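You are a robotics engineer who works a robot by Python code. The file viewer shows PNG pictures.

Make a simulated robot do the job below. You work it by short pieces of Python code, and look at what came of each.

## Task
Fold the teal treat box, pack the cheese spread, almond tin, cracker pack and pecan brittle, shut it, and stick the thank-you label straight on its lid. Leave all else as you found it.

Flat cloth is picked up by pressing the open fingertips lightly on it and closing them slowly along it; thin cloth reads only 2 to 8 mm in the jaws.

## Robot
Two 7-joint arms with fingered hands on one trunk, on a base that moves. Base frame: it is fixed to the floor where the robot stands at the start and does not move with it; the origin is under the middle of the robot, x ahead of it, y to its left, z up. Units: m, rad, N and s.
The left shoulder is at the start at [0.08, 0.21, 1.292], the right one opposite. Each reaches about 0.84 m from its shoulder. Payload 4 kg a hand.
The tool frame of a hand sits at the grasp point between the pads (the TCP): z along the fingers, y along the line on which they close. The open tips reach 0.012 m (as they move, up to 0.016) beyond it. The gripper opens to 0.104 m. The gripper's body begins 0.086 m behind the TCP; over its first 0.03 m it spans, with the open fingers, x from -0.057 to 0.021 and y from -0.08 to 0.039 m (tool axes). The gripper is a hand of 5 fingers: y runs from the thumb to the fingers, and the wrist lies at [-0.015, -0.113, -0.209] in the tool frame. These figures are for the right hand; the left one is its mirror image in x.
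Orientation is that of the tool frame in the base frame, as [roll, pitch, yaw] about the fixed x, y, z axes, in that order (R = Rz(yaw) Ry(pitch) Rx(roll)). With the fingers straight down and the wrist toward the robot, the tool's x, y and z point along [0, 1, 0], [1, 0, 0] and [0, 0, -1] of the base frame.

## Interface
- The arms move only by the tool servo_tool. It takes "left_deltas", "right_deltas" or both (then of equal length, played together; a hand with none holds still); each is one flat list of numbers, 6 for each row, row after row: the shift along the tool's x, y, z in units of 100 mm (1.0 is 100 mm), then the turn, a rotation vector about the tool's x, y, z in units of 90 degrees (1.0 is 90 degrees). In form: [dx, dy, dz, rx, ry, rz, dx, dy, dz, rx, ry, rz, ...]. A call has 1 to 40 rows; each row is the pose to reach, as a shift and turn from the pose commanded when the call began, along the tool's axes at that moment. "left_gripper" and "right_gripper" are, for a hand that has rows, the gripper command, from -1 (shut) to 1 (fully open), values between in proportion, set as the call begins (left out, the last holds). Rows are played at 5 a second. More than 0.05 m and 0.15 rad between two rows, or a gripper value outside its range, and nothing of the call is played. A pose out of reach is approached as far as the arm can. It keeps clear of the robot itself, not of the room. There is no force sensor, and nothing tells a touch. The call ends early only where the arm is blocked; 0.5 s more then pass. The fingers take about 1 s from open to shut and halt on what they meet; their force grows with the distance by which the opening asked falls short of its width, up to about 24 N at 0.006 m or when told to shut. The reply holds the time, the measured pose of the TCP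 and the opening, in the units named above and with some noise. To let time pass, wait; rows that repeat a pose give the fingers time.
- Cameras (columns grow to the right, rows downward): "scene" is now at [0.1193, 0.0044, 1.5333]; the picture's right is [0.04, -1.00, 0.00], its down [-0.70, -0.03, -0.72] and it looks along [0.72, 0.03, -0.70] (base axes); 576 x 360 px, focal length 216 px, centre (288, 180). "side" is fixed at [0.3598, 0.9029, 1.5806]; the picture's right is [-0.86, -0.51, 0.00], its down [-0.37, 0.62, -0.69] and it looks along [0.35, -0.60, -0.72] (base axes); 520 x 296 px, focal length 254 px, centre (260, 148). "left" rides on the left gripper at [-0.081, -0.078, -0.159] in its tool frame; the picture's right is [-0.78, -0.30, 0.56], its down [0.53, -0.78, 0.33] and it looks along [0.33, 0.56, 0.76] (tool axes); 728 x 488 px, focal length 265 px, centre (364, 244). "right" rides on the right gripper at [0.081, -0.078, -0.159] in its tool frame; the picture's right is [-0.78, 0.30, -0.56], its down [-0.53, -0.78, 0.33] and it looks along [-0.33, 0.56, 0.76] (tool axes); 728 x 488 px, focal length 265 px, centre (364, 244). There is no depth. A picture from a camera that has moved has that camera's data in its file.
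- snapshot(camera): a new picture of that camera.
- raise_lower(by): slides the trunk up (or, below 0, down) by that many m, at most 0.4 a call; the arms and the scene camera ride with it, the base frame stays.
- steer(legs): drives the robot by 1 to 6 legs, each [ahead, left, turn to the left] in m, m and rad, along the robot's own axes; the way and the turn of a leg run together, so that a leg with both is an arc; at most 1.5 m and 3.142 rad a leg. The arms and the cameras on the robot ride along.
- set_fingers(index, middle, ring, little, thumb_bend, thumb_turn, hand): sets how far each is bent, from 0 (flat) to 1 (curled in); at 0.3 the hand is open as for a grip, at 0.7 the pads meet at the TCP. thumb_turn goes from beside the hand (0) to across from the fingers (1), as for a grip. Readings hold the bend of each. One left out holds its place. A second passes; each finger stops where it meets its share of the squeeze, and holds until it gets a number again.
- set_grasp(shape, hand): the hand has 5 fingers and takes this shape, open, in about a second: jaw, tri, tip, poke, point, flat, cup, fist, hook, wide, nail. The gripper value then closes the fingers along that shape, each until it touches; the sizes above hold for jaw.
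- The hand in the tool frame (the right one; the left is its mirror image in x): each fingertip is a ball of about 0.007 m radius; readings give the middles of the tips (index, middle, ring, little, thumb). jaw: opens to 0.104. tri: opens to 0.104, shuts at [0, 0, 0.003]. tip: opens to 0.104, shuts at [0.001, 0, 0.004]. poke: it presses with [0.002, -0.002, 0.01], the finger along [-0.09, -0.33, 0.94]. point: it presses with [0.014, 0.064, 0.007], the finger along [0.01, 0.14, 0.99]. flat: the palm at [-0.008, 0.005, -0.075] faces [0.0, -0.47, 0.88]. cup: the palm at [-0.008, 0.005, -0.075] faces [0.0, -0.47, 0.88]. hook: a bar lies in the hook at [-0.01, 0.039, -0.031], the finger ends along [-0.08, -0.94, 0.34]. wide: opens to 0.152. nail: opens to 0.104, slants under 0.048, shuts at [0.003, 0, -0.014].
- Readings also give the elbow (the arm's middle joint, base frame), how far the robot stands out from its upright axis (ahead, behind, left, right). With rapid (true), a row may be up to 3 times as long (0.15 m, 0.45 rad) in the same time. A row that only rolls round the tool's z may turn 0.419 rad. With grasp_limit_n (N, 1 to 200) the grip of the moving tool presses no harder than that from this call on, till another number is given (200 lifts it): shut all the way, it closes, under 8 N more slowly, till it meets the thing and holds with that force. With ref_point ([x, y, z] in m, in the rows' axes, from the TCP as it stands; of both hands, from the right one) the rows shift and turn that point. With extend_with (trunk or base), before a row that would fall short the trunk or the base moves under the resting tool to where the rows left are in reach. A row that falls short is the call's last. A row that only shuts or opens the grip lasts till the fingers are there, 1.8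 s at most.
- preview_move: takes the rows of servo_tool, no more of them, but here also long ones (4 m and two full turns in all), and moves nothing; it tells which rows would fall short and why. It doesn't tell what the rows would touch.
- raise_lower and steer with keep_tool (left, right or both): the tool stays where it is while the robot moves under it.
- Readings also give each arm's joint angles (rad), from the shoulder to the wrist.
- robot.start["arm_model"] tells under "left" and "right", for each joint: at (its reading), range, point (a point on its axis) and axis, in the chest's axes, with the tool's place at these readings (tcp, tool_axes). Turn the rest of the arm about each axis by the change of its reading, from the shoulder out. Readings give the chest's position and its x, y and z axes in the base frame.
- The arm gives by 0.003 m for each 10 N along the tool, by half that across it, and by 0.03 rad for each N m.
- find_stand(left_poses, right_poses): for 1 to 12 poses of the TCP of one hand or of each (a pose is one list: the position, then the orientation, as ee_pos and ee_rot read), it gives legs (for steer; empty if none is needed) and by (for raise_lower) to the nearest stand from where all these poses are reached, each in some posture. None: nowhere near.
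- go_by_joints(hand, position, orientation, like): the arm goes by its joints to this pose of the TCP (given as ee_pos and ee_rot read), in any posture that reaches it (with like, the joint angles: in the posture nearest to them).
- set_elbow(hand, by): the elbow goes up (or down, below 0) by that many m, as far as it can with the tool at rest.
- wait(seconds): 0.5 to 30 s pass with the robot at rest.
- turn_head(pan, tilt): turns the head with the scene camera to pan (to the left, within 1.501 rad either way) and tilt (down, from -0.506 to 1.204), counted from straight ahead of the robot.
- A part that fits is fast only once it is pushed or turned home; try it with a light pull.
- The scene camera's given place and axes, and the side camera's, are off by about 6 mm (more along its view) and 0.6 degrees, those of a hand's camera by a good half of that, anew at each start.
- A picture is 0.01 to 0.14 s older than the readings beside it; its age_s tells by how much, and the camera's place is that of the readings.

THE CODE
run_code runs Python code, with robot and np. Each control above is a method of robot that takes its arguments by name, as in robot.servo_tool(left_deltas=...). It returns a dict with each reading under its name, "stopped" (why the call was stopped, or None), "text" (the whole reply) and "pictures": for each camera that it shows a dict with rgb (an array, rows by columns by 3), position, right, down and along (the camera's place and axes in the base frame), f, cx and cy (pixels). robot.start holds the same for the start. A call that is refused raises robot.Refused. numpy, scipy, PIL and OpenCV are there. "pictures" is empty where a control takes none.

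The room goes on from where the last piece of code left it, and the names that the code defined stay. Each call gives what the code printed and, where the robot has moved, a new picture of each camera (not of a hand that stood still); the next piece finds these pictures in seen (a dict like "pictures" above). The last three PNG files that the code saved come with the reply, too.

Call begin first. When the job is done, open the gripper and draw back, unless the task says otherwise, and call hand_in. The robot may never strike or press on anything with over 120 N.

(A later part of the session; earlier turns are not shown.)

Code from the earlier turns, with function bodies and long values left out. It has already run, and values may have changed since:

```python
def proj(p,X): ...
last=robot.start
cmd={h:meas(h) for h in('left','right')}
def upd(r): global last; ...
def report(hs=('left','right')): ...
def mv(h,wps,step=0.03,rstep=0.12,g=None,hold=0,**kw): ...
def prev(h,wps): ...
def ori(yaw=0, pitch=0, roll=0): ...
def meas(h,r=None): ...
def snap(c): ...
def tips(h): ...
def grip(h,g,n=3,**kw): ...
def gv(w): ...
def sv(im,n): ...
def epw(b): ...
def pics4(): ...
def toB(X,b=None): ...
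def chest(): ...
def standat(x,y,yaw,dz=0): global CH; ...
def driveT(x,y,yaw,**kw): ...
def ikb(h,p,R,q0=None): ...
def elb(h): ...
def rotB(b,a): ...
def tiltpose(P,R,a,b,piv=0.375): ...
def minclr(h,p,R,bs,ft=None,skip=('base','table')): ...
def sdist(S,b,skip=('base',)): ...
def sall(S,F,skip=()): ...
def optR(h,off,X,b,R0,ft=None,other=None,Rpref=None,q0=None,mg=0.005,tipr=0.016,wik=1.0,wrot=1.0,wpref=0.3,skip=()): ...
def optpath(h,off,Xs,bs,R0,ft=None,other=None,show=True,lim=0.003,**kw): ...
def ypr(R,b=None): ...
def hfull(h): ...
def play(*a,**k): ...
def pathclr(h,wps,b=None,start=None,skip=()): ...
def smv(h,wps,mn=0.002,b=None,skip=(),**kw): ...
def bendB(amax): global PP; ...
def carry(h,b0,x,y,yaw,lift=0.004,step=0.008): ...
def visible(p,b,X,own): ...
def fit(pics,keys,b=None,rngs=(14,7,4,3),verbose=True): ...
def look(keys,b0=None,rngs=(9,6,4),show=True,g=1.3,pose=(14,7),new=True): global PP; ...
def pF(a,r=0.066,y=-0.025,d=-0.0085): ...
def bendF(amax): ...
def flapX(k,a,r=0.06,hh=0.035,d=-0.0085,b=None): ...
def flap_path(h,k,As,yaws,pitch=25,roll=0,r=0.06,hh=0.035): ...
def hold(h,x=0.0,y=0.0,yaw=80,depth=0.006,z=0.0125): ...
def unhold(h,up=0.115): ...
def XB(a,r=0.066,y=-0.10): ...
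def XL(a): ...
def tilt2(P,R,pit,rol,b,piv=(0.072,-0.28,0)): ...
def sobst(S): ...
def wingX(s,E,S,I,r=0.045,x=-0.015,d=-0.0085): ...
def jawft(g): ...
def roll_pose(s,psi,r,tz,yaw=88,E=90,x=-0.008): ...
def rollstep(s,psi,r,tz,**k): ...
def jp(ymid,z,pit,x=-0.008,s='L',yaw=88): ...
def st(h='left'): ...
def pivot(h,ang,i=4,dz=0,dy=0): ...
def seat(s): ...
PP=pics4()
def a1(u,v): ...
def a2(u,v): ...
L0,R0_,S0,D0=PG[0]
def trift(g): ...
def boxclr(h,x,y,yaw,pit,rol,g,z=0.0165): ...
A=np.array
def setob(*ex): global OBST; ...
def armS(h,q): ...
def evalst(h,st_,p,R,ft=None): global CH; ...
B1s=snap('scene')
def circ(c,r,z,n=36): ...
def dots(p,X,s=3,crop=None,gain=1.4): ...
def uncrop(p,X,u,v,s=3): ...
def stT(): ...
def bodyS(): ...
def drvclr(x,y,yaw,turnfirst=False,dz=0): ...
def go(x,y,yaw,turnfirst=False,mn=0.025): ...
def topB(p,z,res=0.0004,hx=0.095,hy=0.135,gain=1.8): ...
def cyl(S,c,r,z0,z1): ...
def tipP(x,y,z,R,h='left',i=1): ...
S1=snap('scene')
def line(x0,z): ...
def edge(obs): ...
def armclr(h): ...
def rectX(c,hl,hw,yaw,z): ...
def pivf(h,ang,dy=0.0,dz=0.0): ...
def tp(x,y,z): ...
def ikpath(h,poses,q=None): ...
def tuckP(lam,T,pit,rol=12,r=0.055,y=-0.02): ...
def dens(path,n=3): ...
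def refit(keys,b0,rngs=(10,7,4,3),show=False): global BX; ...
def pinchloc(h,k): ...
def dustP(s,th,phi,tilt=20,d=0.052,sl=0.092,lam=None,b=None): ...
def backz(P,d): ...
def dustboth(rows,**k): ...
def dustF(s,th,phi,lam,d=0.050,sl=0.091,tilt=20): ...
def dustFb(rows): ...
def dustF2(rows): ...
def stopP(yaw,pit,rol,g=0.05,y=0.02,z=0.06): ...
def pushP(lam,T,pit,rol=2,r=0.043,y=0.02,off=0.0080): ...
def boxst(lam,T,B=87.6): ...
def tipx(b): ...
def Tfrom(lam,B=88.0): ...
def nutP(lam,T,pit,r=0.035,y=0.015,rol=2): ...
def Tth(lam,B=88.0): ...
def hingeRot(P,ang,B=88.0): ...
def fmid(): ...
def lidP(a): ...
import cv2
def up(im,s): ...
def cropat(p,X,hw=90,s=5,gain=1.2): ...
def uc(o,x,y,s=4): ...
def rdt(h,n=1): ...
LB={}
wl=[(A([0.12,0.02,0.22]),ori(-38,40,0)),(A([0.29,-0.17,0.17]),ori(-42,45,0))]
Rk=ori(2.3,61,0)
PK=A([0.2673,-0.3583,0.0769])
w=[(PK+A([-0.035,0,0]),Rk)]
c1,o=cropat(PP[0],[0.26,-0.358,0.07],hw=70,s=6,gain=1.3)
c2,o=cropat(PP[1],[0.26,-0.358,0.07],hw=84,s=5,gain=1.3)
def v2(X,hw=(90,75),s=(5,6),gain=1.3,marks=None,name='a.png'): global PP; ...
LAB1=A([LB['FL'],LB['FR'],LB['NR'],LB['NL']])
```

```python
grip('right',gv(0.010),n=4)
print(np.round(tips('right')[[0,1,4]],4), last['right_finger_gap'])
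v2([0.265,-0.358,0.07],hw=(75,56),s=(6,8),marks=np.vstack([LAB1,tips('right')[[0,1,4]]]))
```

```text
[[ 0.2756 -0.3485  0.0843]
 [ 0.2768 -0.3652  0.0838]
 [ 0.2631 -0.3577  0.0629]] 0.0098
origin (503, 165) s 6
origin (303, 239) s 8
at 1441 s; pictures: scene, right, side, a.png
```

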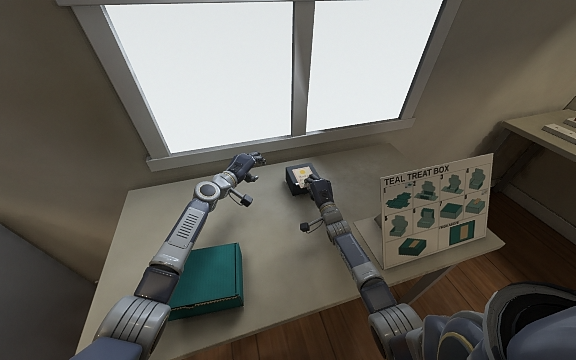

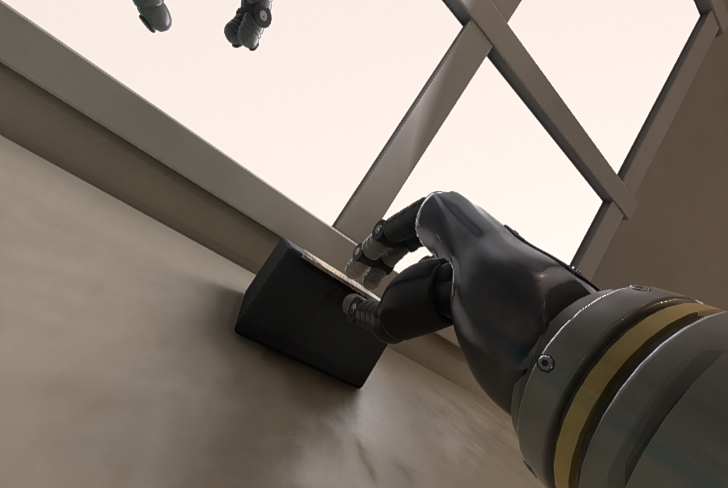

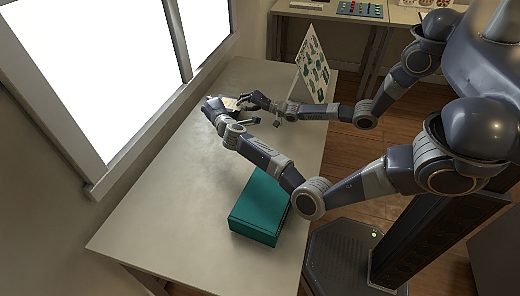

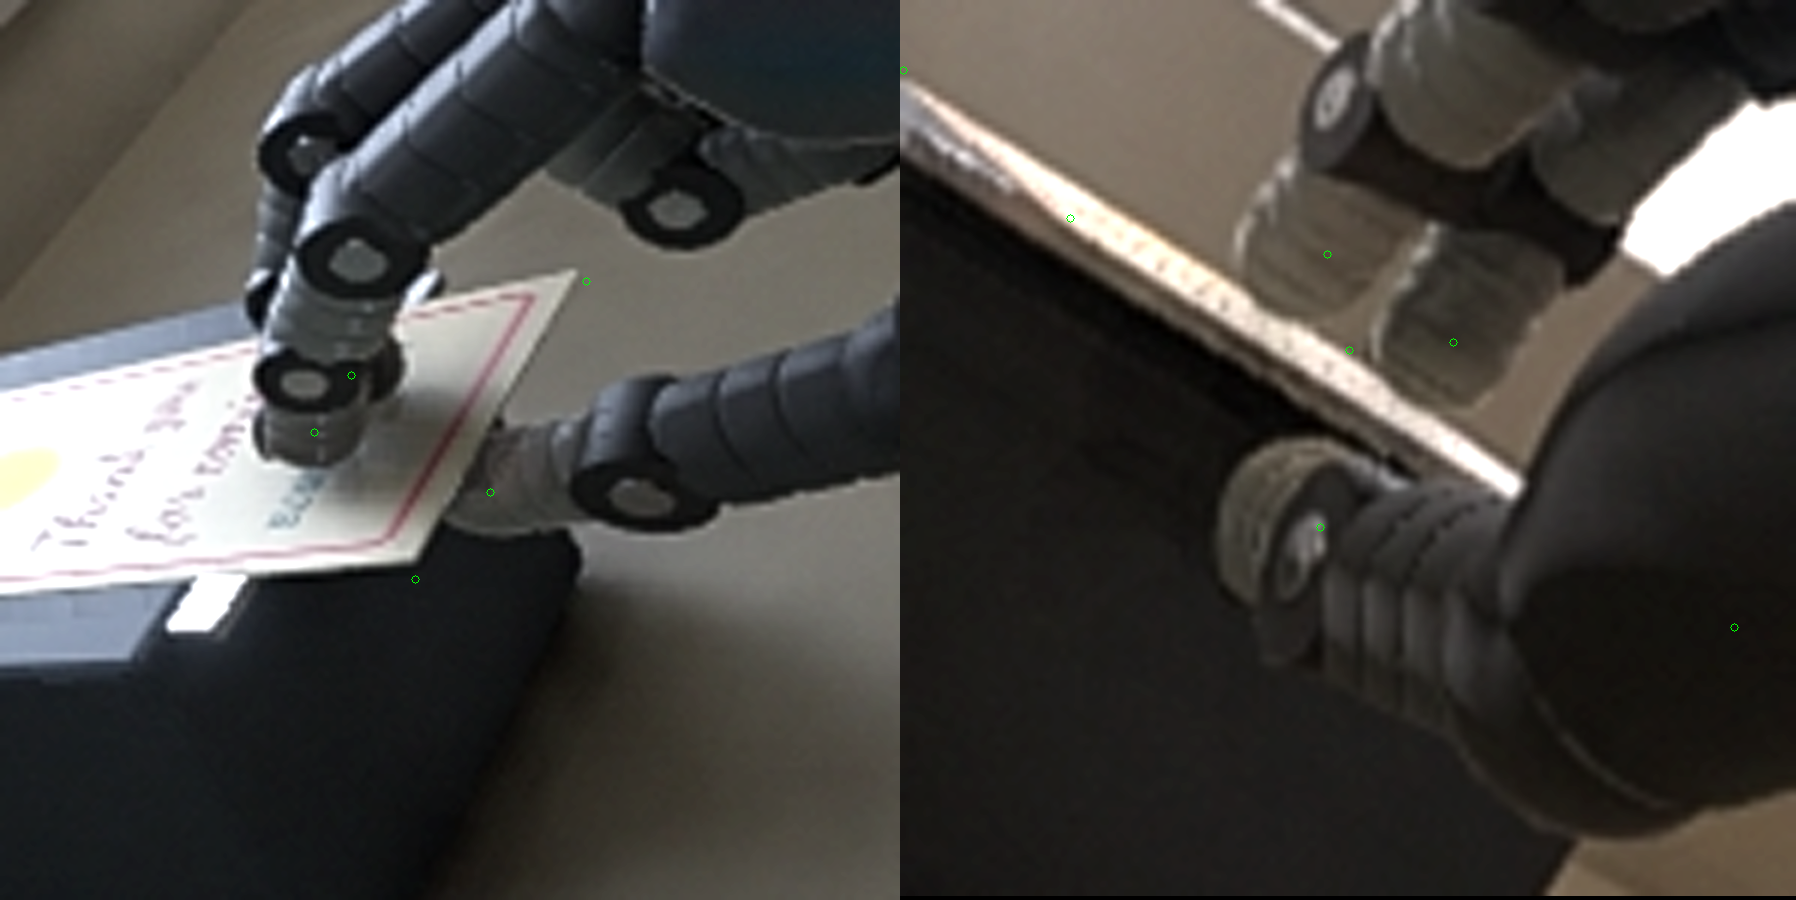

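```python
r=mv('right',[(cmd['right'][0]+A([0.002,0,0.001]),Rk)],hold=1)
grip('right',-1,n=5,grasp_limit_n=6)
t,b=rdt('right'); print(b,np.round(t[[0,1,4]]*1000,1).tolist(),last['right_finger_gap'])
print(np.round(tips('right')[[0,1,4]],4)); report()
v2([0.285,-0.358,0.07],hw=(112,75),s=(4,6),marks=np.vstack([LAB1,tips('right')[[0,1,4]]]))
```

```text
right pos [ 0.2689 -0.3578  0.0769] err mm [-0.4  0.5 -0. ] rot err deg [-0.2  0.3 -0.3] gap 0.0098
[0.7  0.7  1.   1.   0.69 1.  ] [[9.3, 5.7, 3.6], [-8.9, 6.1, 3.8], [0.8, -8.3, 3.3]] 0.0016
[[ 0.2733 -0.3478  0.0799]
 [ 0.2743 -0.366   0.0802]
 [ 0.2666 -0.3566  0.0678]]
left pos [ 0.2911 -0.1702  0.1706] err mm [ 1.1 -0.2  0.6] rot err deg [0.1 0.  0.1] gap 0.0402
right pos [ 0.2678 -0.3573  0.0767] err mm [-1.5  1.  -0.2] rot err deg [-0.2 -0.1 -0.3] gap 0.0016
origin (444, 131) s 4
origin (276, 215) s 6
at 1443 s; pictures: scene, right, side, a.png
```

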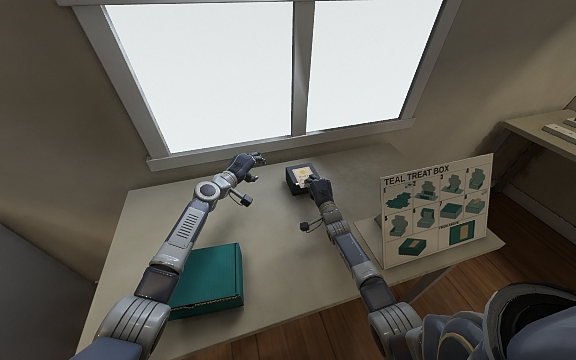

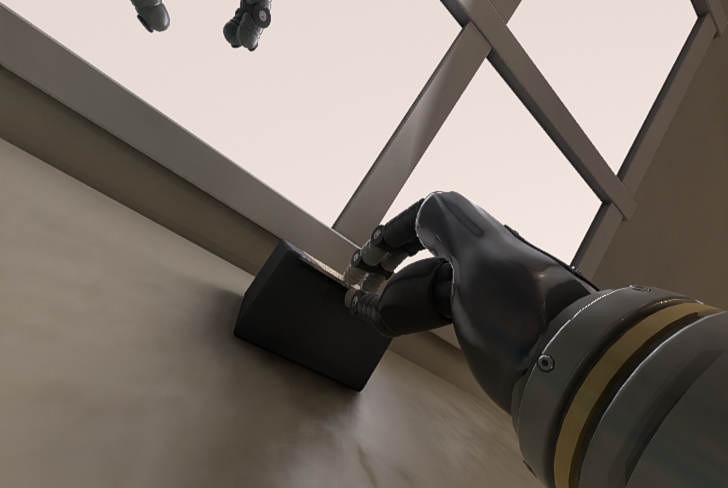

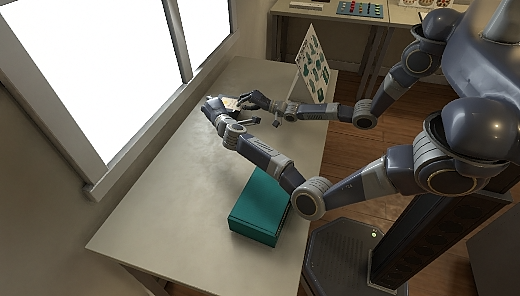

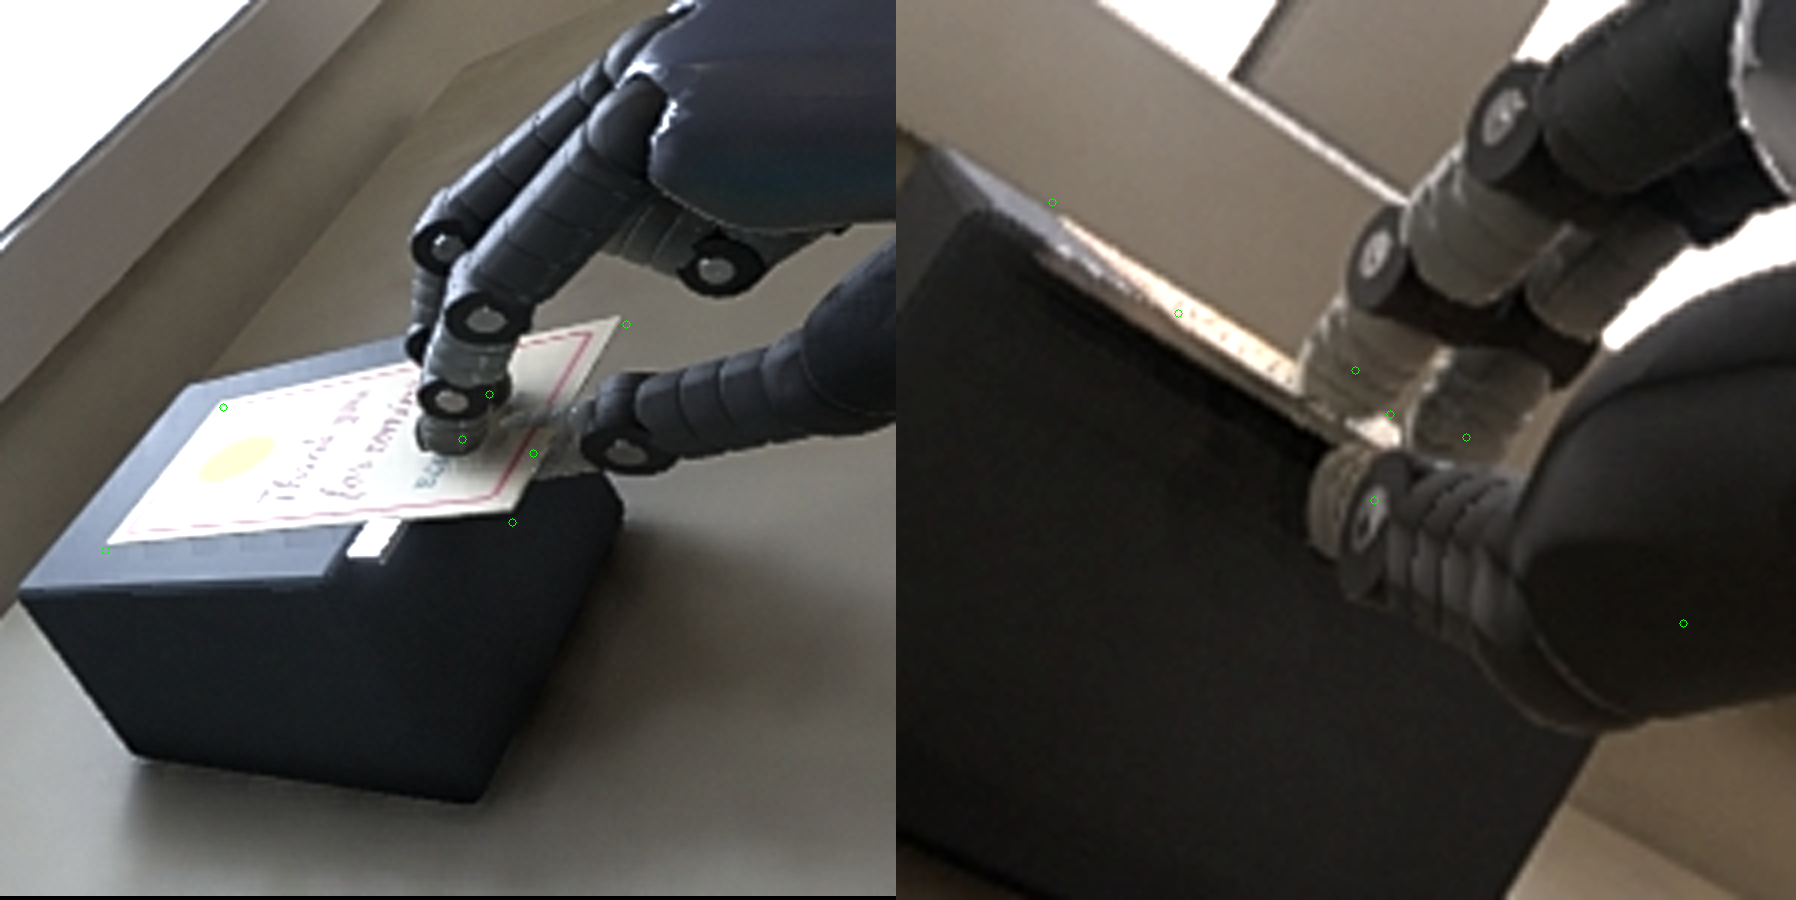

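```python
P0=cmd['right'][0].copy()
r=mv('right',[(P0+A([-0.002,0,0.002]),Rk),(P0+A([-0.004,0,0.005]),Rk)],step=0.002,hold=1,grasp_limit_n=10)
t,b=rdt('right'); print(b,np.round(t[[0,1,4]]*1000,1).tolist(),last['right_finger_gap'])
print(np.round(tips('right')[[0,1,4]],4))
v2([0.285,-0.358,0.07],hw=(112,75),s=(4,6),marks=np.vstack([LAB1,tips('right')[[0,1,4]]]))
```

```text
right pos [ 0.2642 -0.3577  0.0816] err mm [-1.1  0.6 -0.3] rot err deg [-0.2  0.1 -0.3] gap 0.0018
[0.7  0.7  1.   1.   0.69 1.  ] [[9.3, 5.7, 3.6], [-8.9, 6.1, 3.8], [-0.2, -7.2, 2.3]] 0.0018
[[ 0.2698 -0.3482  0.0848]
 [ 0.2708 -0.3664  0.0851]
 [ 0.2627 -0.358   0.0742]]
origin (444, 131) s 4
origin (272, 220) s 6
at 1444 s; pictures: scene, right, side, a.png
```

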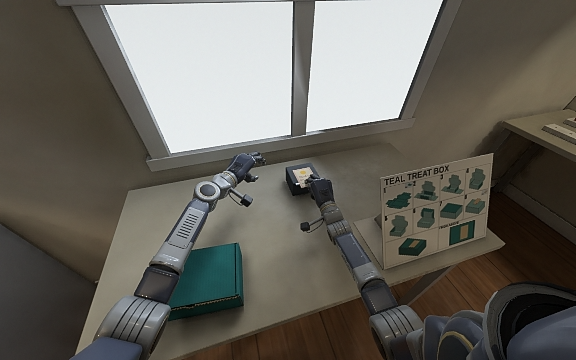

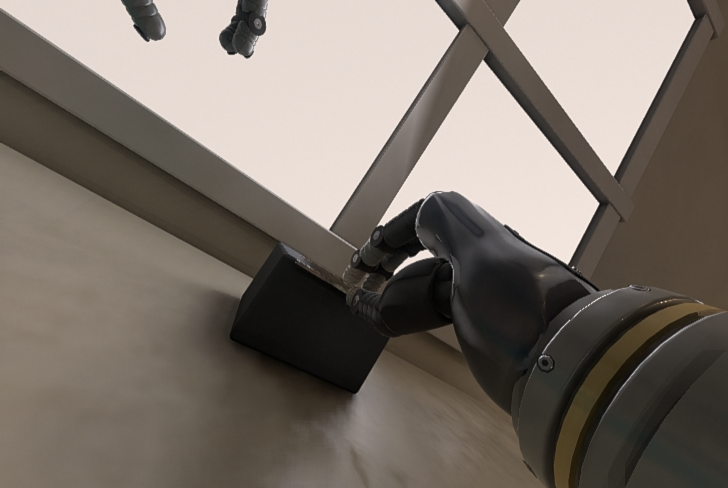

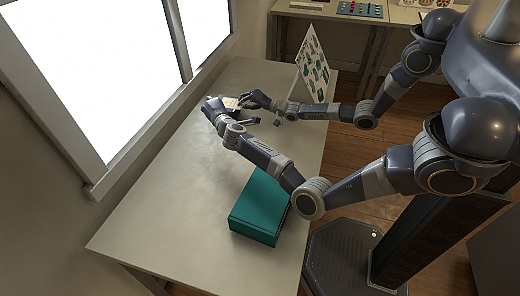

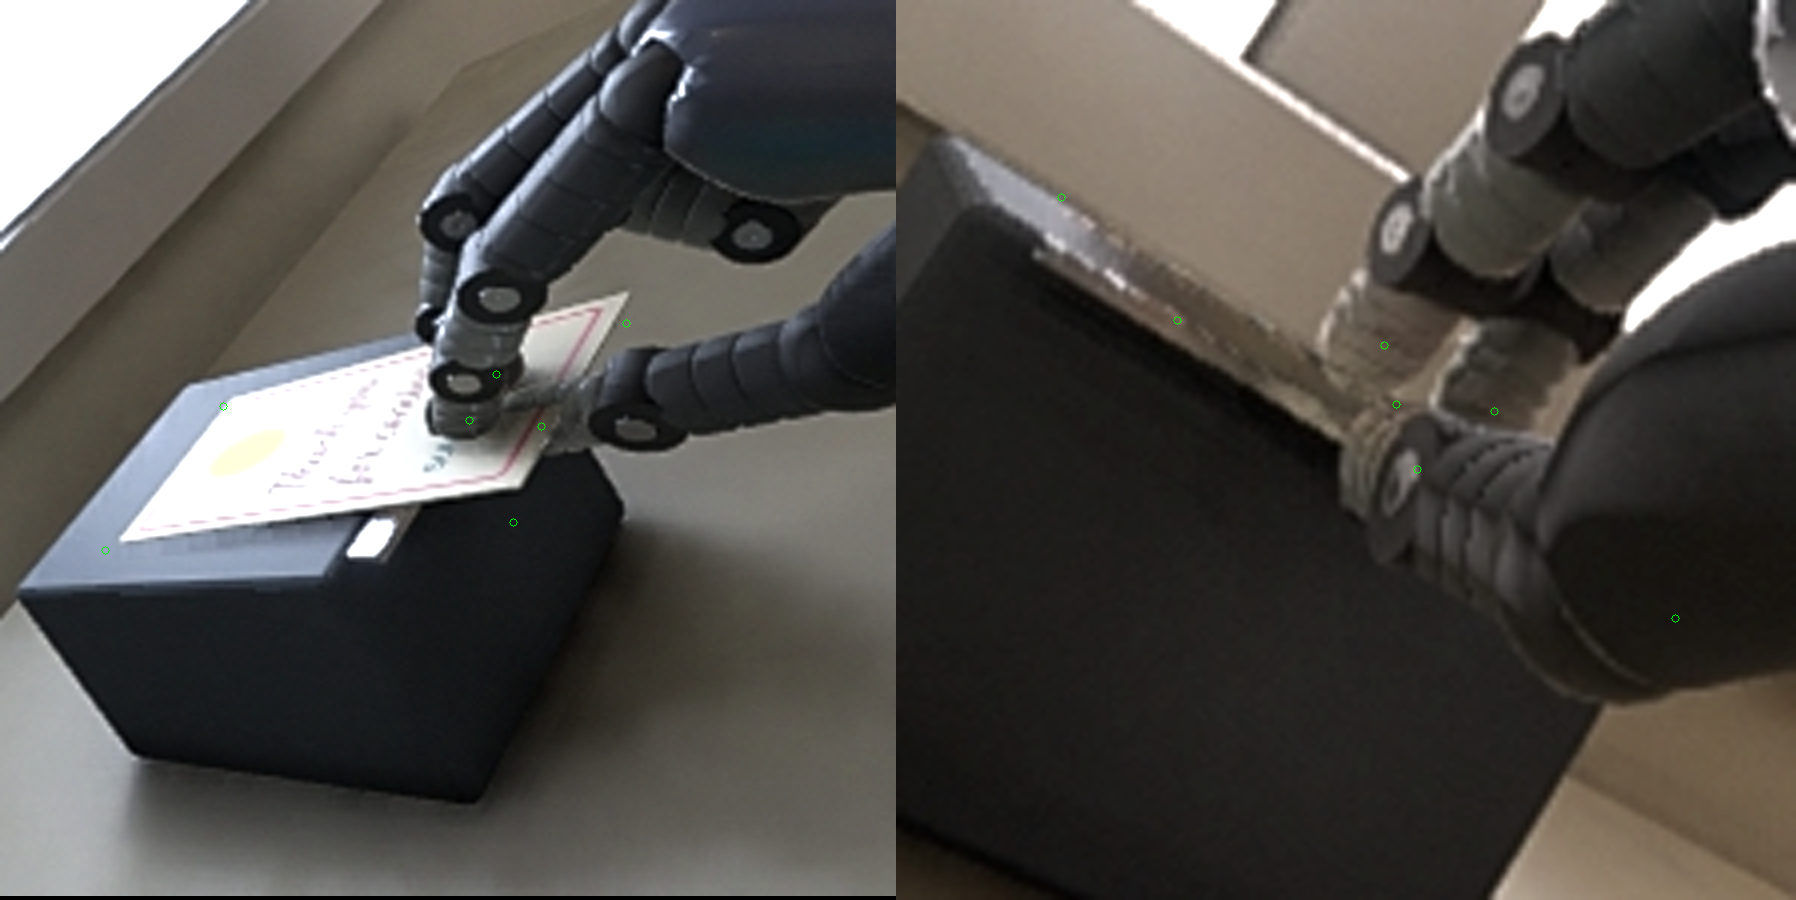

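```python
P1=cmd['right'][0].copy()
w=[]
for dz in np.linspace(0.005,0.03,6):
    h=dz+0.005
    w.append((P1+A([0.1-np.sqrt(0.01-h*h),0,dz]),Rk))
r=mv('right',w,step=0.005,hold=1)
t,b=rdt('right'); print(b,np.round(t[[0,1,4]]*1000,1).tolist(),last['right_finger_gap'])
v2([0.295,-0.358,0.09],hw=(112,75),s=(4,6),marks=np.vstack([LAB1,tips('right')[[0,1,4]]]))
```

```text
right pos [ 0.2711 -0.3587  0.1105] err mm [-0.6 -0.4 -1.4] rot err deg [-0.2  0.3 -0.2] gap 0.0002
[0.71 0.71 1.   1.   0.69 1.  ] [[9.1, 5.0, 3.2], [-9.4, 5.5, 3.7], [-1.1, -6.2, 1.6]] 0.0002
origin (424, 117) s 4
origin (264, 230) s 6
at 1447 s; pictures: scene, right, side, a.png
```

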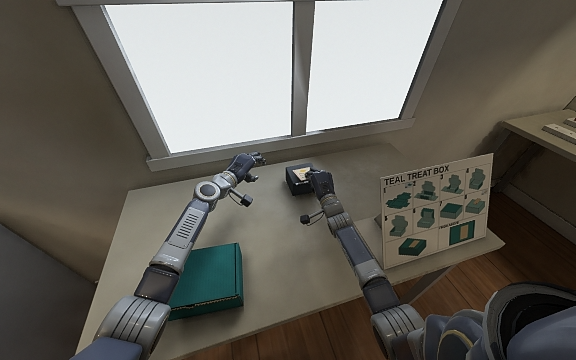

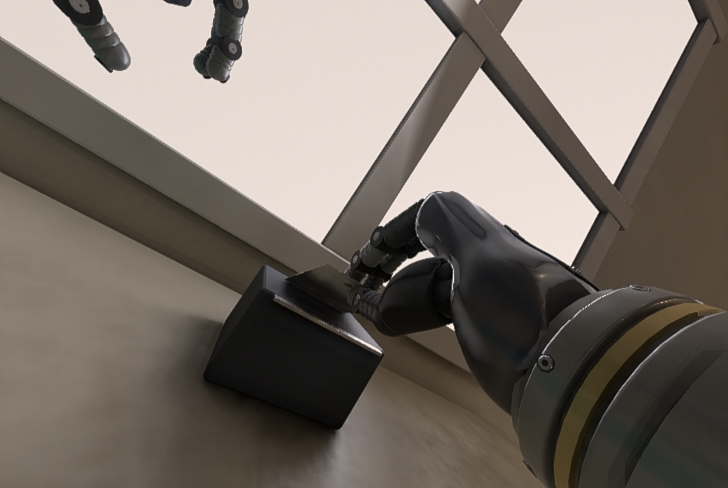

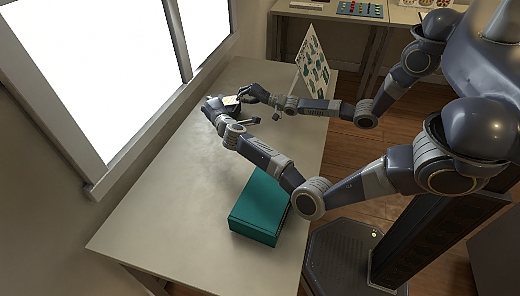

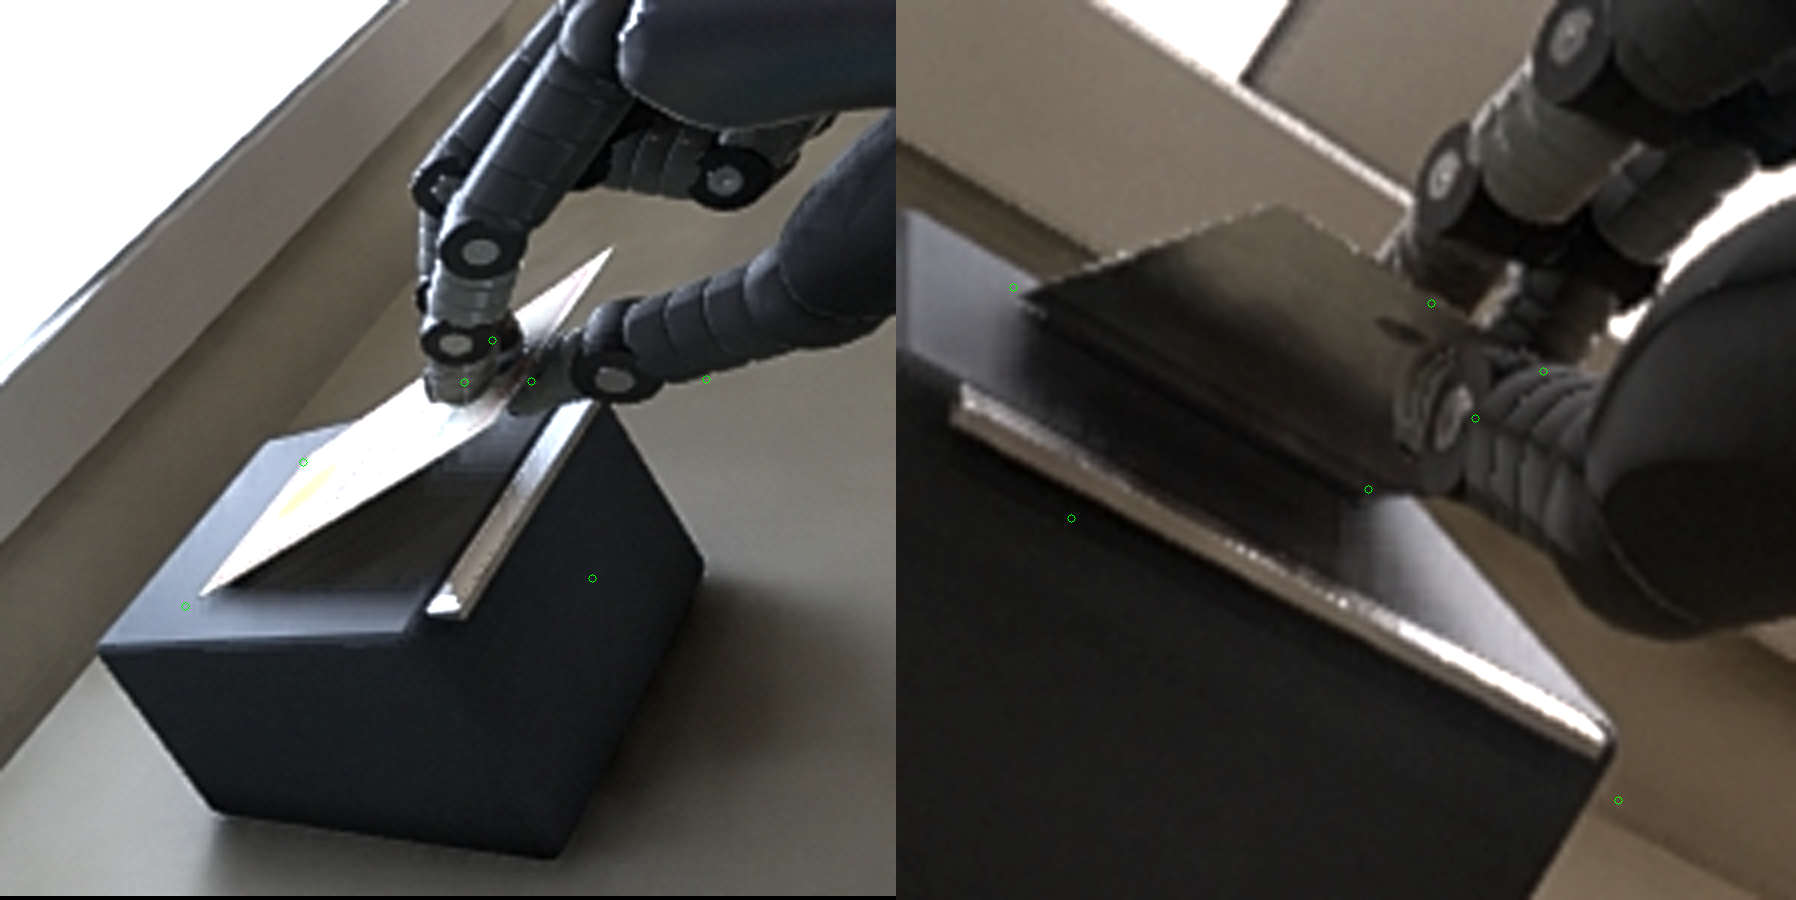

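```python
grip('right',-1,n=2,grasp_limit_n=6)
t,b=rdt('right'); print(b,np.round(t[[0,1,4]]*1000,1).tolist(),last['right_finger_gap'])
P2=cmd['right'][0].copy()
w=[(P2+A([0.003,0,0.008]),Rk),(P2+A([0.007,0,0.016]),Rk),(P2+A([0.010,0,0.024]),Rk),(P2+A([0.012,0,0.032]),Rk)]
r=mv('right',w,step=0.005,hold=1)
t,b=rdt('right'); print(b,np.round(t[[0,1,4]]*1000,1).tolist(),last['right_finger_gap'])
v2([0.305,-0.358,0.11],hw=(112,75),s=(4,6),marks=np.vstack([LAB1,tips('right')[[0,1,4]]]))
```

```text
[0.71 0.71 1.   1.   0.71 1.  ] [[7.7, 5.3, 2.6], [-8.1, 4.6, 3.8], [-0.9, -6.1, 2.5]] 0.0003
right pos [ 0.284  -0.3577  0.143 ] err mm [ 0.4  0.6 -0.9] rot err deg [-0.2  0.3 -0.4] gap 0.0006
[0.71 0.71 1.   1.   0.69 1.  ] [[8.9, 4.9, 3.2], [-8.8, 4.6, 4.1], [-1.2, -5.8, 2.1]] 0.0006
origin (406, 104) s 4
origin (257, 241) s 6
at 1450 s; pictures: scene, right, side, a.png
```

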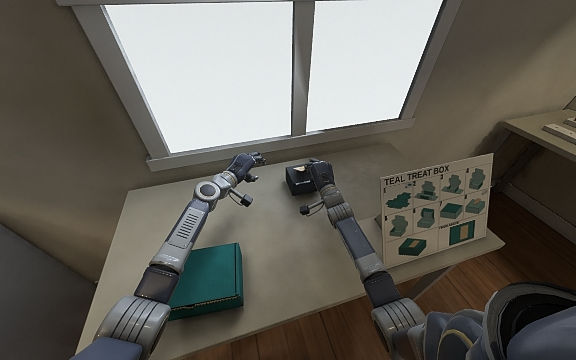

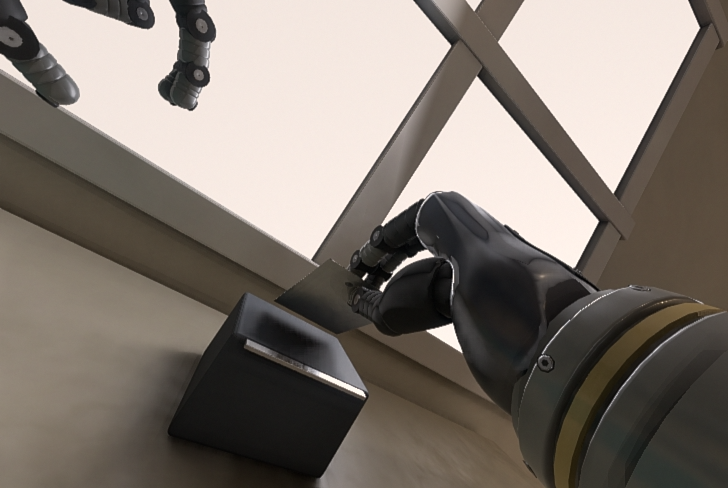

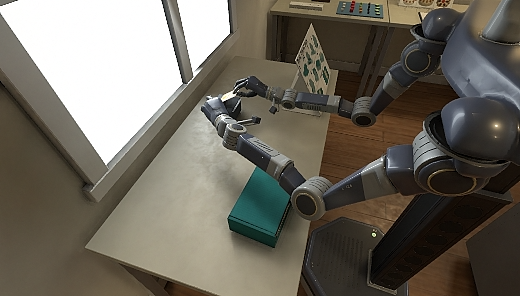

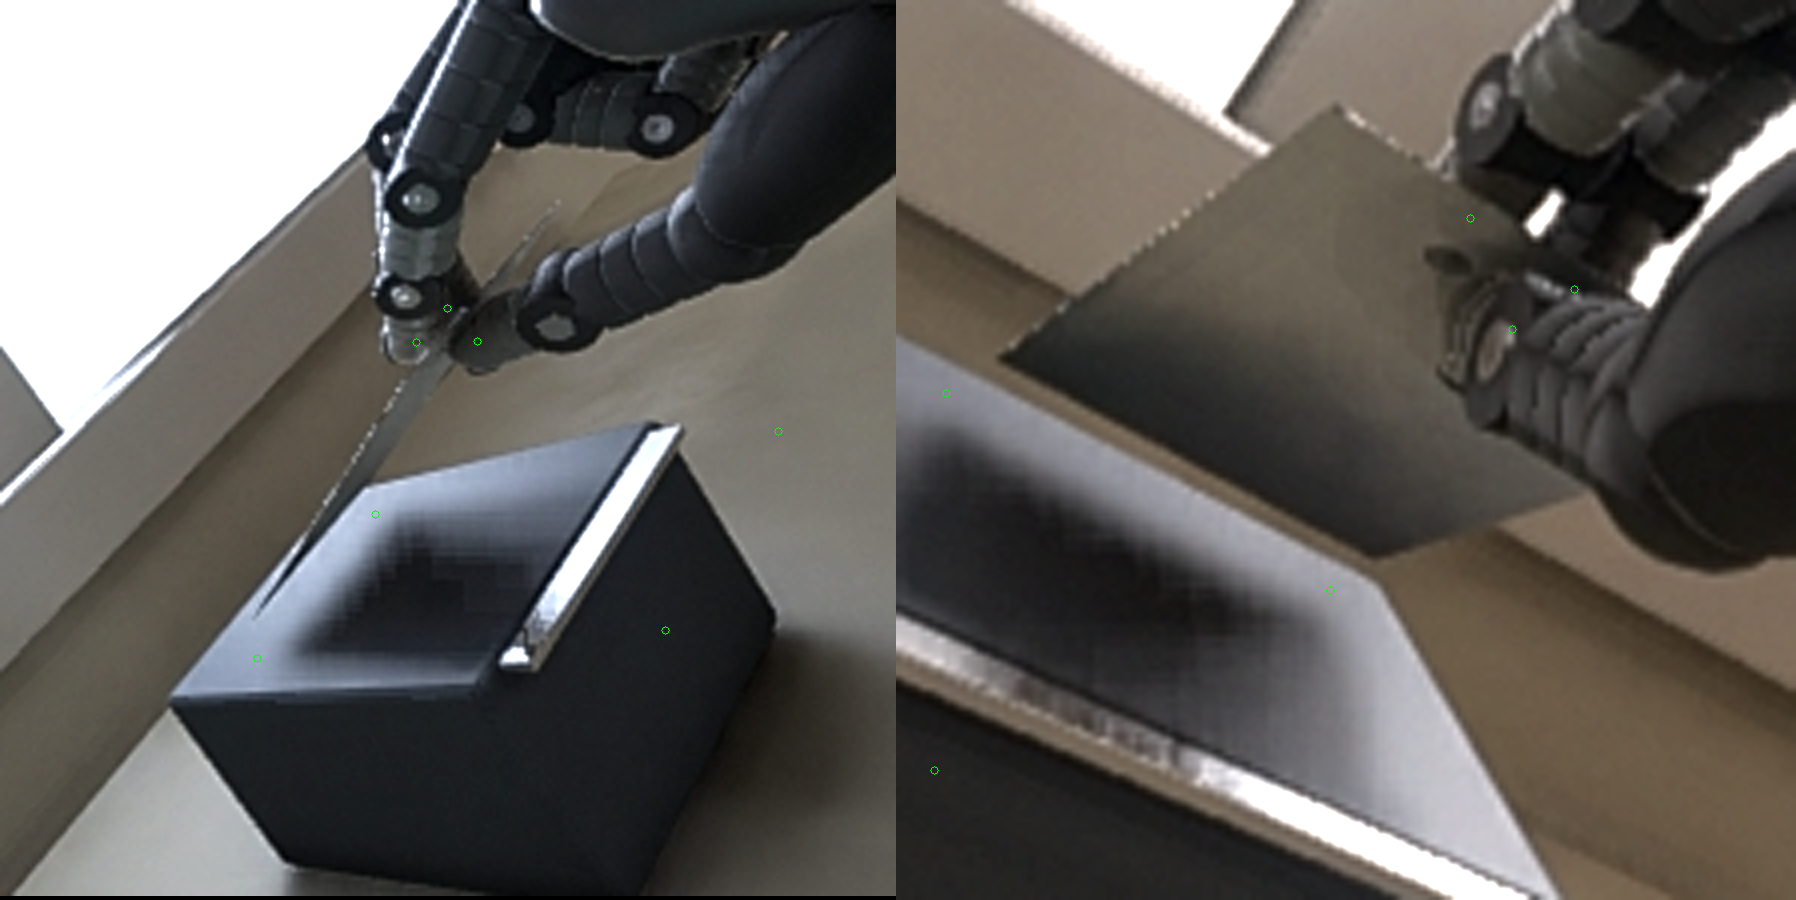

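```python
from scipy.optimize import least_squares
from scipy.spatial.transform import Rotation as Rot
LL,LW=0.1130,0.0760
LC={'FL':A([LL/2,LW/2,0]),'FR':A([LL/2,-LW/2,0]),'NR':A([-LL/2,-LW/2,0]),'NL':A([-LL/2,LW/2,0])}
def labR(x): return Rot.from_euler('ZYX',x[3:6],degrees=True).as_matrix()
def labpts(x): return A([x[:3]+labR(x)@LC[k] for k in ('FL','FR','NR','NL')])
def labfit(ob,x0,extra=None):
    def f(x):
        rs=[]
        for p,k,u,v,wt in ob:
            uv=np.ravel(proj(p,A([x[:3]+labR(x)@LC[k]])))[:2]
            rs+=[wt*(uv[0]-u),wt*(uv[1]-v)]
        if extra: rs+=list(extra(x))
        return rs
    s=least_squares(f,x0,x_scale=[.001]*3+[1]*3)
    return s.x,np.round(s.fun,1)
oL,oR=(406,104),(257,241)
ob=[(PP[1],'NL',*uc(oR,442,103,6),1),(PP[1],'FL',*uc(oR,102,357,6),1),(PP[1],'FR',*uc(oR,481,558,6),1),
    (PP[0],'FL',*uc(oL,257,617,4),0.2),(PP[0],'NR',*uc(oL,560,200,4),0.2)]
pm,Rm=meas('right')
pc=pm+Rm@A([0,-0.0005,0.003])
x,res=labfit(ob,A([0.32,-0.357,0.12,2.3,28,0]),extra=lambda x:[1000*(labR(x)[:,2]@(pc-x[:3]))])
print(np.round(x,4),res); print(np.round(labpts(x),4))
print('pinch in label',np.round(labR(x).T@(pc-x[:3]),4))
LT=(Rm.T@(x[:3]-pm),Rm.T@labR(x)); print(np.round(LT[0],4),np.round(LT[1],3))
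G0=PP[1]
r=robot.wait(seconds=8); upd(r)
G1=snap('right')
a=up(G0['rgb'][241:351,257:407],6); b=up(G1['rgb'][241:351,257:407],6)
sv(np.clip(np.hstack([a,b])*1.5,0,255).astype(np.uint8),'a.png')
```

```text
[ 0.3212 -0.3593  0.117   1.686  34.461  -0.0129] [ 0.1 -0.1  0.1  0.1  0.  -0.1 -0.3  0.6 -0.3  0.4  0.2]
[[ 0.3666 -0.3199  0.085 ]
 [ 0.3689 -0.3959  0.085 ]
 [ 0.2757 -0.3987  0.149 ]
 [ 0.2735 -0.3227  0.1489]]
pinch in label [-0.0423  0.0027  0.0002]
[-0.0027 -0.0045  0.0451] [[-0.     1.    -0.005]
 [-0.09   0.005  0.996]
 [ 0.996  0.001  0.09 ]]
at 1458 s; pictures: scene, side, a.png
```

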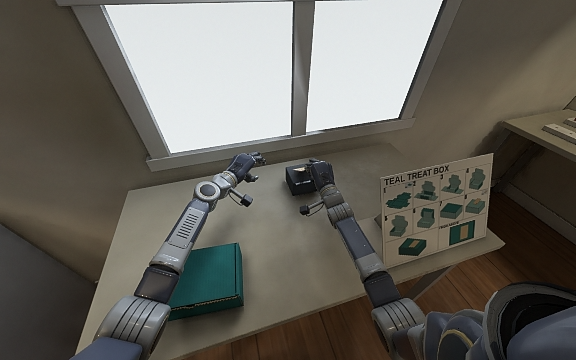

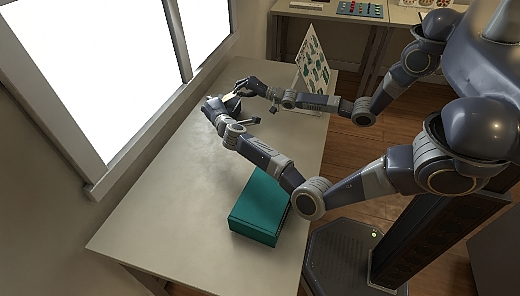

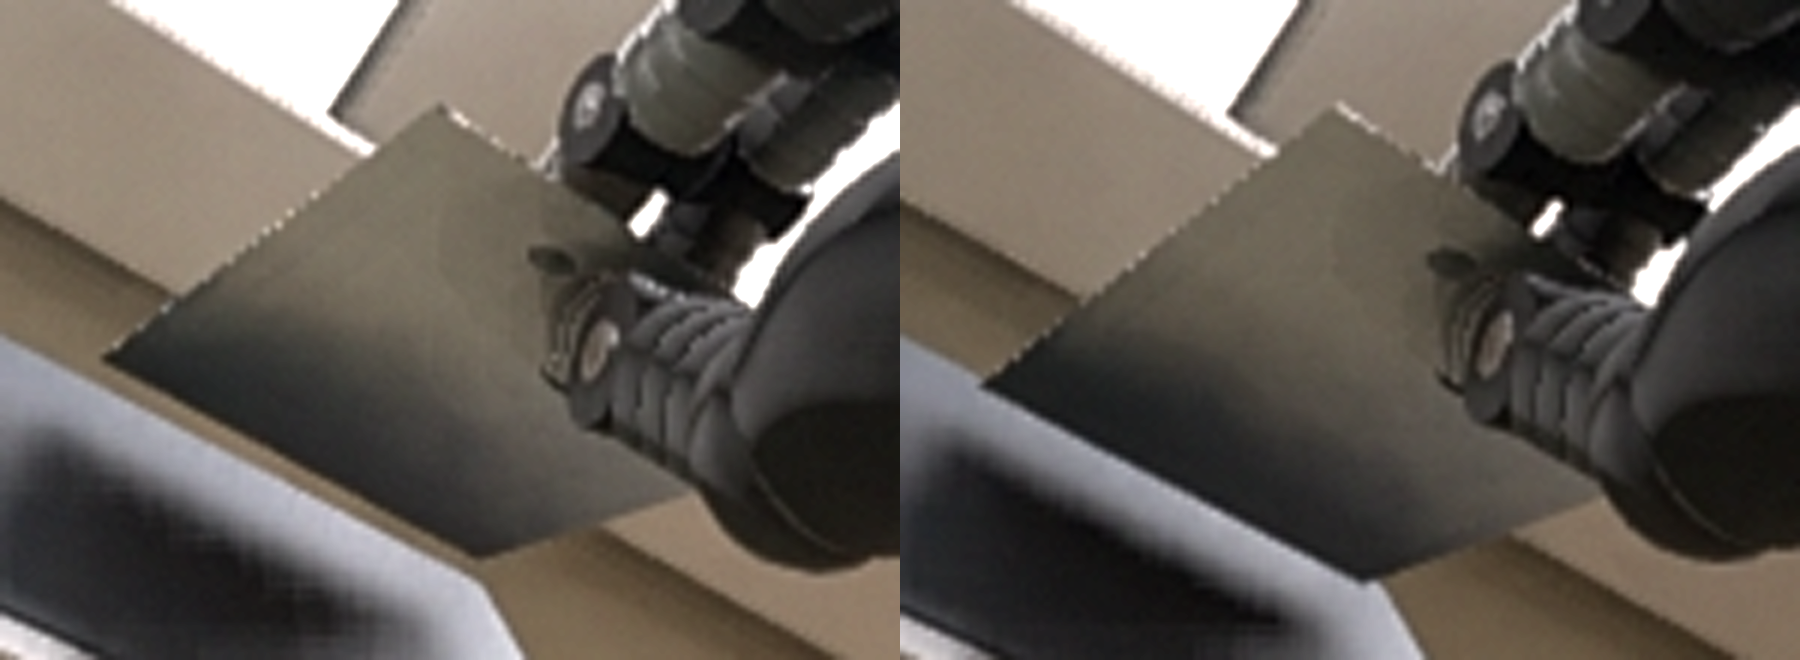

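```python
r=mv('right',[(cmd['right'][0]+A([0,0,0.012]),Rk)],step=0.006)
G2=snap('right')
t,b=rdt('right'); print(b,np.round(t[[0,1,4]]*1000,1).tolist(),last['right_finger_gap'])
r=robot.wait(seconds=10); upd(r)
t,b=rdt('right'); print(b,np.round(t[[0,1,4]]*1000,1).tolist(),last['right_finger_gap'])
G3=snap('right')
a=up(G2['rgb'][241:351,257:407],6); b=up(G3['rgb'][241:351,257:407],6)
sv(np.clip(np.hstack([a,b])*1.5,0,255).astype(np.uint8),'a.png')
cc=A([[-0.06,-0.80,0.05]])
for k,v in list(globals().items()):
    vs=[v] if isinstance(v,dict) else (v if isinstance(v,(list,tuple)) and len(v)<10 else [])
    for i,q in enumerate(vs):
        if isinstance(q,dict) and 'rgb' in q:
            try:
                uv=np.ravel(proj(q,cc))[:2]; d=np.linalg.norm(q['position']-cc[0])
                if 0<uv[0]<q['rgb'].shape[1] and 0<uv[1]<q['rgb'].shape[0] and q['position'][0]<-0.1: print(k,i,q['rgb'].shape,np.round(uv),round(d,2),np.round(q['position'],2))
            except Exception as e: pass
import os; print(sorted(os.listdir('.')))
```

```text
right pos [ 0.2815 -0.3581  0.1562] err mm [-2.2  0.2  0.3] rot err deg [-0.2  0.2 -0.2] gap 0.0
[0.7  0.71 1.   1.   0.71 1.  ] [[8.7, 5.2, 3.9], [-8.4, 4.1, 3.6], [0.5, -6.1, 1.5]] 0.0
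[0.7  0.71 1.   1.   0.7  1.  ] [[8.0, 6.1, 4.3], [-8.4, 4.1, 3.6], [-0.1, -5.8, 3.2]] 0.0
p 0 (360, 576, 3) [350. 235.] 0.8 [-0.22 -0.46  0.75]
Ps 0 (296, 520, 3) [325.  75.] 1.49 [-0.13  0.5   0.78]
R0_ 0 (488, 728, 3) [302. 469.] 0.59 [-0.12 -0.54  0.57]
S0 0 (360, 576, 3) [376. 232.] 0.91 [-0.32 -0.39  0.82]
D0 0 (296, 520, 3) [327.  74.] 1.49 [-0.13  0.49  0.79]
B1s 0 (360, 576, 3) [350. 235.] 0.8 [-0.22 -0.46  0.75]
D 0 (296, 520, 3) [327.  74.] 1.49 [-0.13  0.49  0.79]
S1 0 (360, 576, 3) [363. 138.] 1.01 [-0.43 -0.17  0.74]
sd 0 (296, 520, 3) [327.  74.] 1.49 [-0.13  0.49  0.79]
old 0 (296, 520, 3) [327.  74.] 1.49 [-0.13  0.49  0.79]
['.link', '.mark', '.new', '.shown', 'a.png', 'b.png', 'c.png', 'd.png', 'e0.png', 'e1.png', 'e2.png', 'now.json', 'pics', 'printed.txt']
at 1468 s; pictures: scene, right, side, a.png
```

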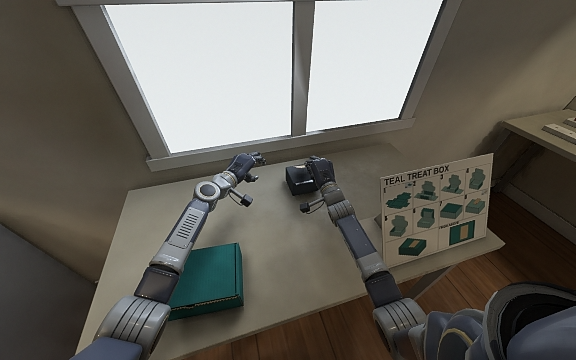

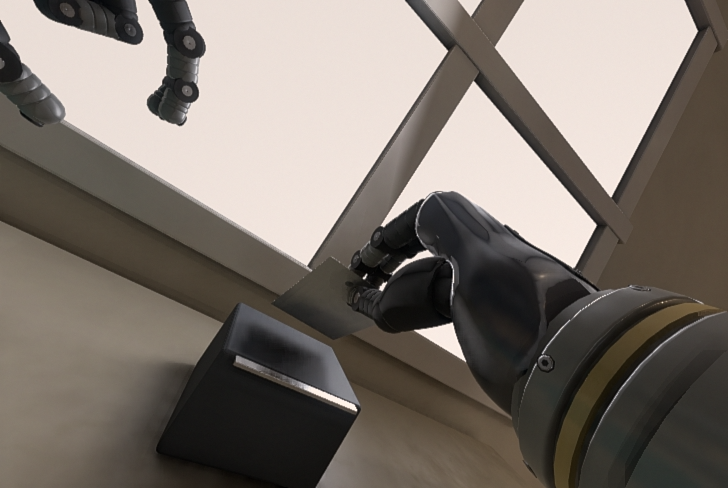

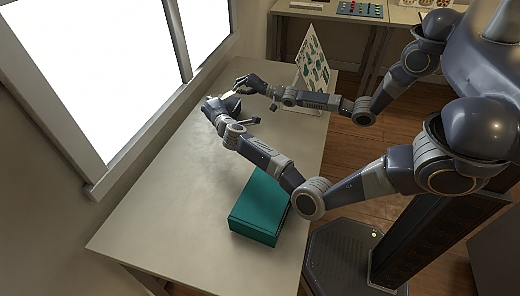

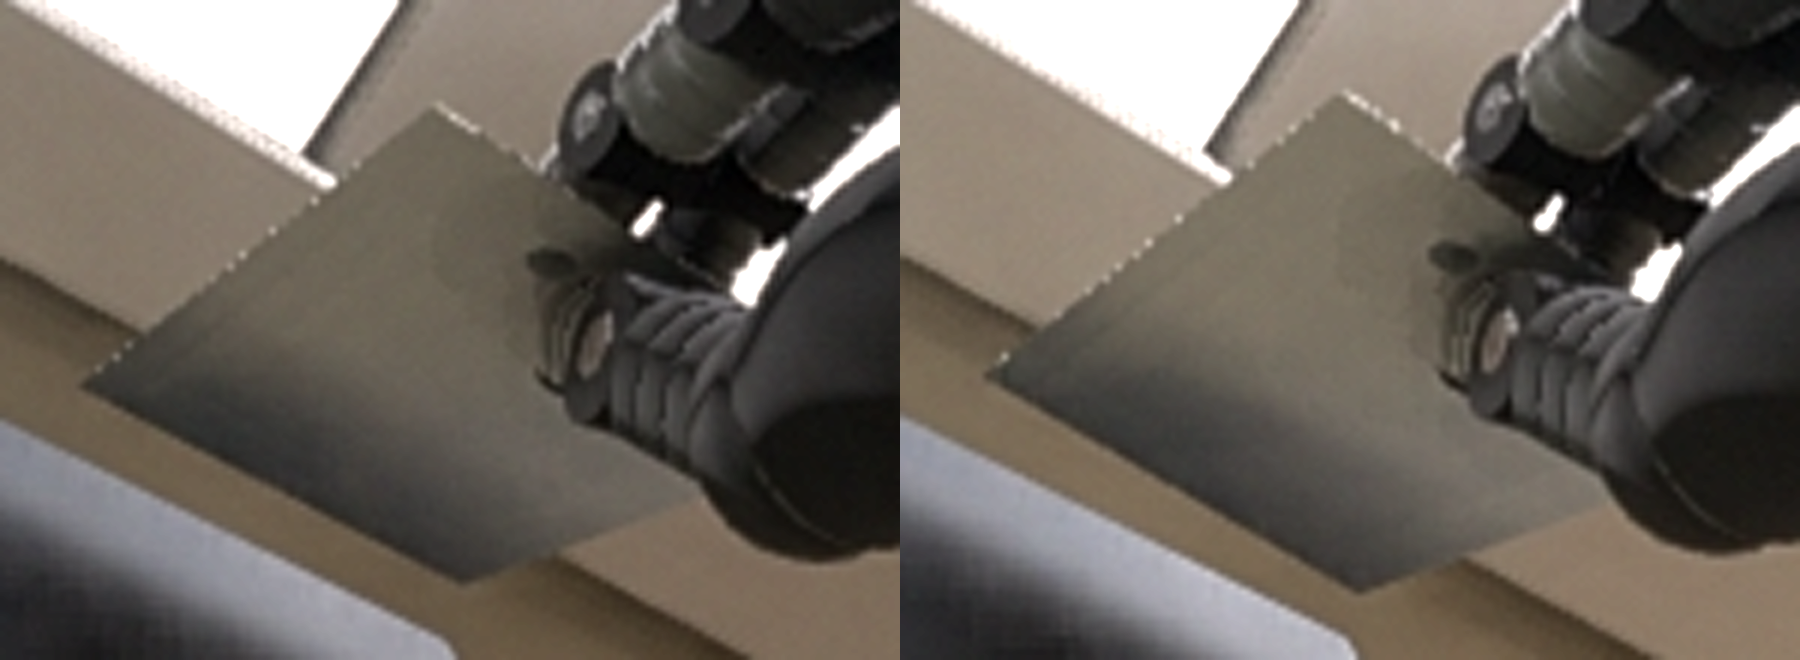

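```python
def rectcard(p,res=0.0005):
    a=np.radians(2.2); ey=A([np.sin(a),-np.cos(a),0]); ex=A([np.cos(a),np.sin(a),0])
    o=A([-0.087,-0.485,0.0]); upv=(ex*0.152+A([0,0,0.27])); upv/=np.linalg.norm(upv)
    us=np.arange(-0.02,0.45,res); vs=np.arange(0.33,-0.02,-res)
    U,V=np.meshgrid(us,vs); X=o+U[...,None]*ey+V[...,None]*upv
    uv=A(proj(p,X.reshape(-1,3))).reshape(U.shape+(-1,))
    return cv2.remap(p['rgb'],uv[...,0].astype(np.float32),uv[...,1].astype(np.float32),cv2.INTER_CUBIC)
sc=snap('scene')
ims=[rectcard(q) for q in (sc,B1s,R0_,S1)]
sv(np.clip(np.vstack([np.hstack(ims[:2]),np.hstack(ims[2:])])*1.4,0,255).astype(np.uint8),'a.png')
```

```text
at 1468 s; pictures: a.png
```

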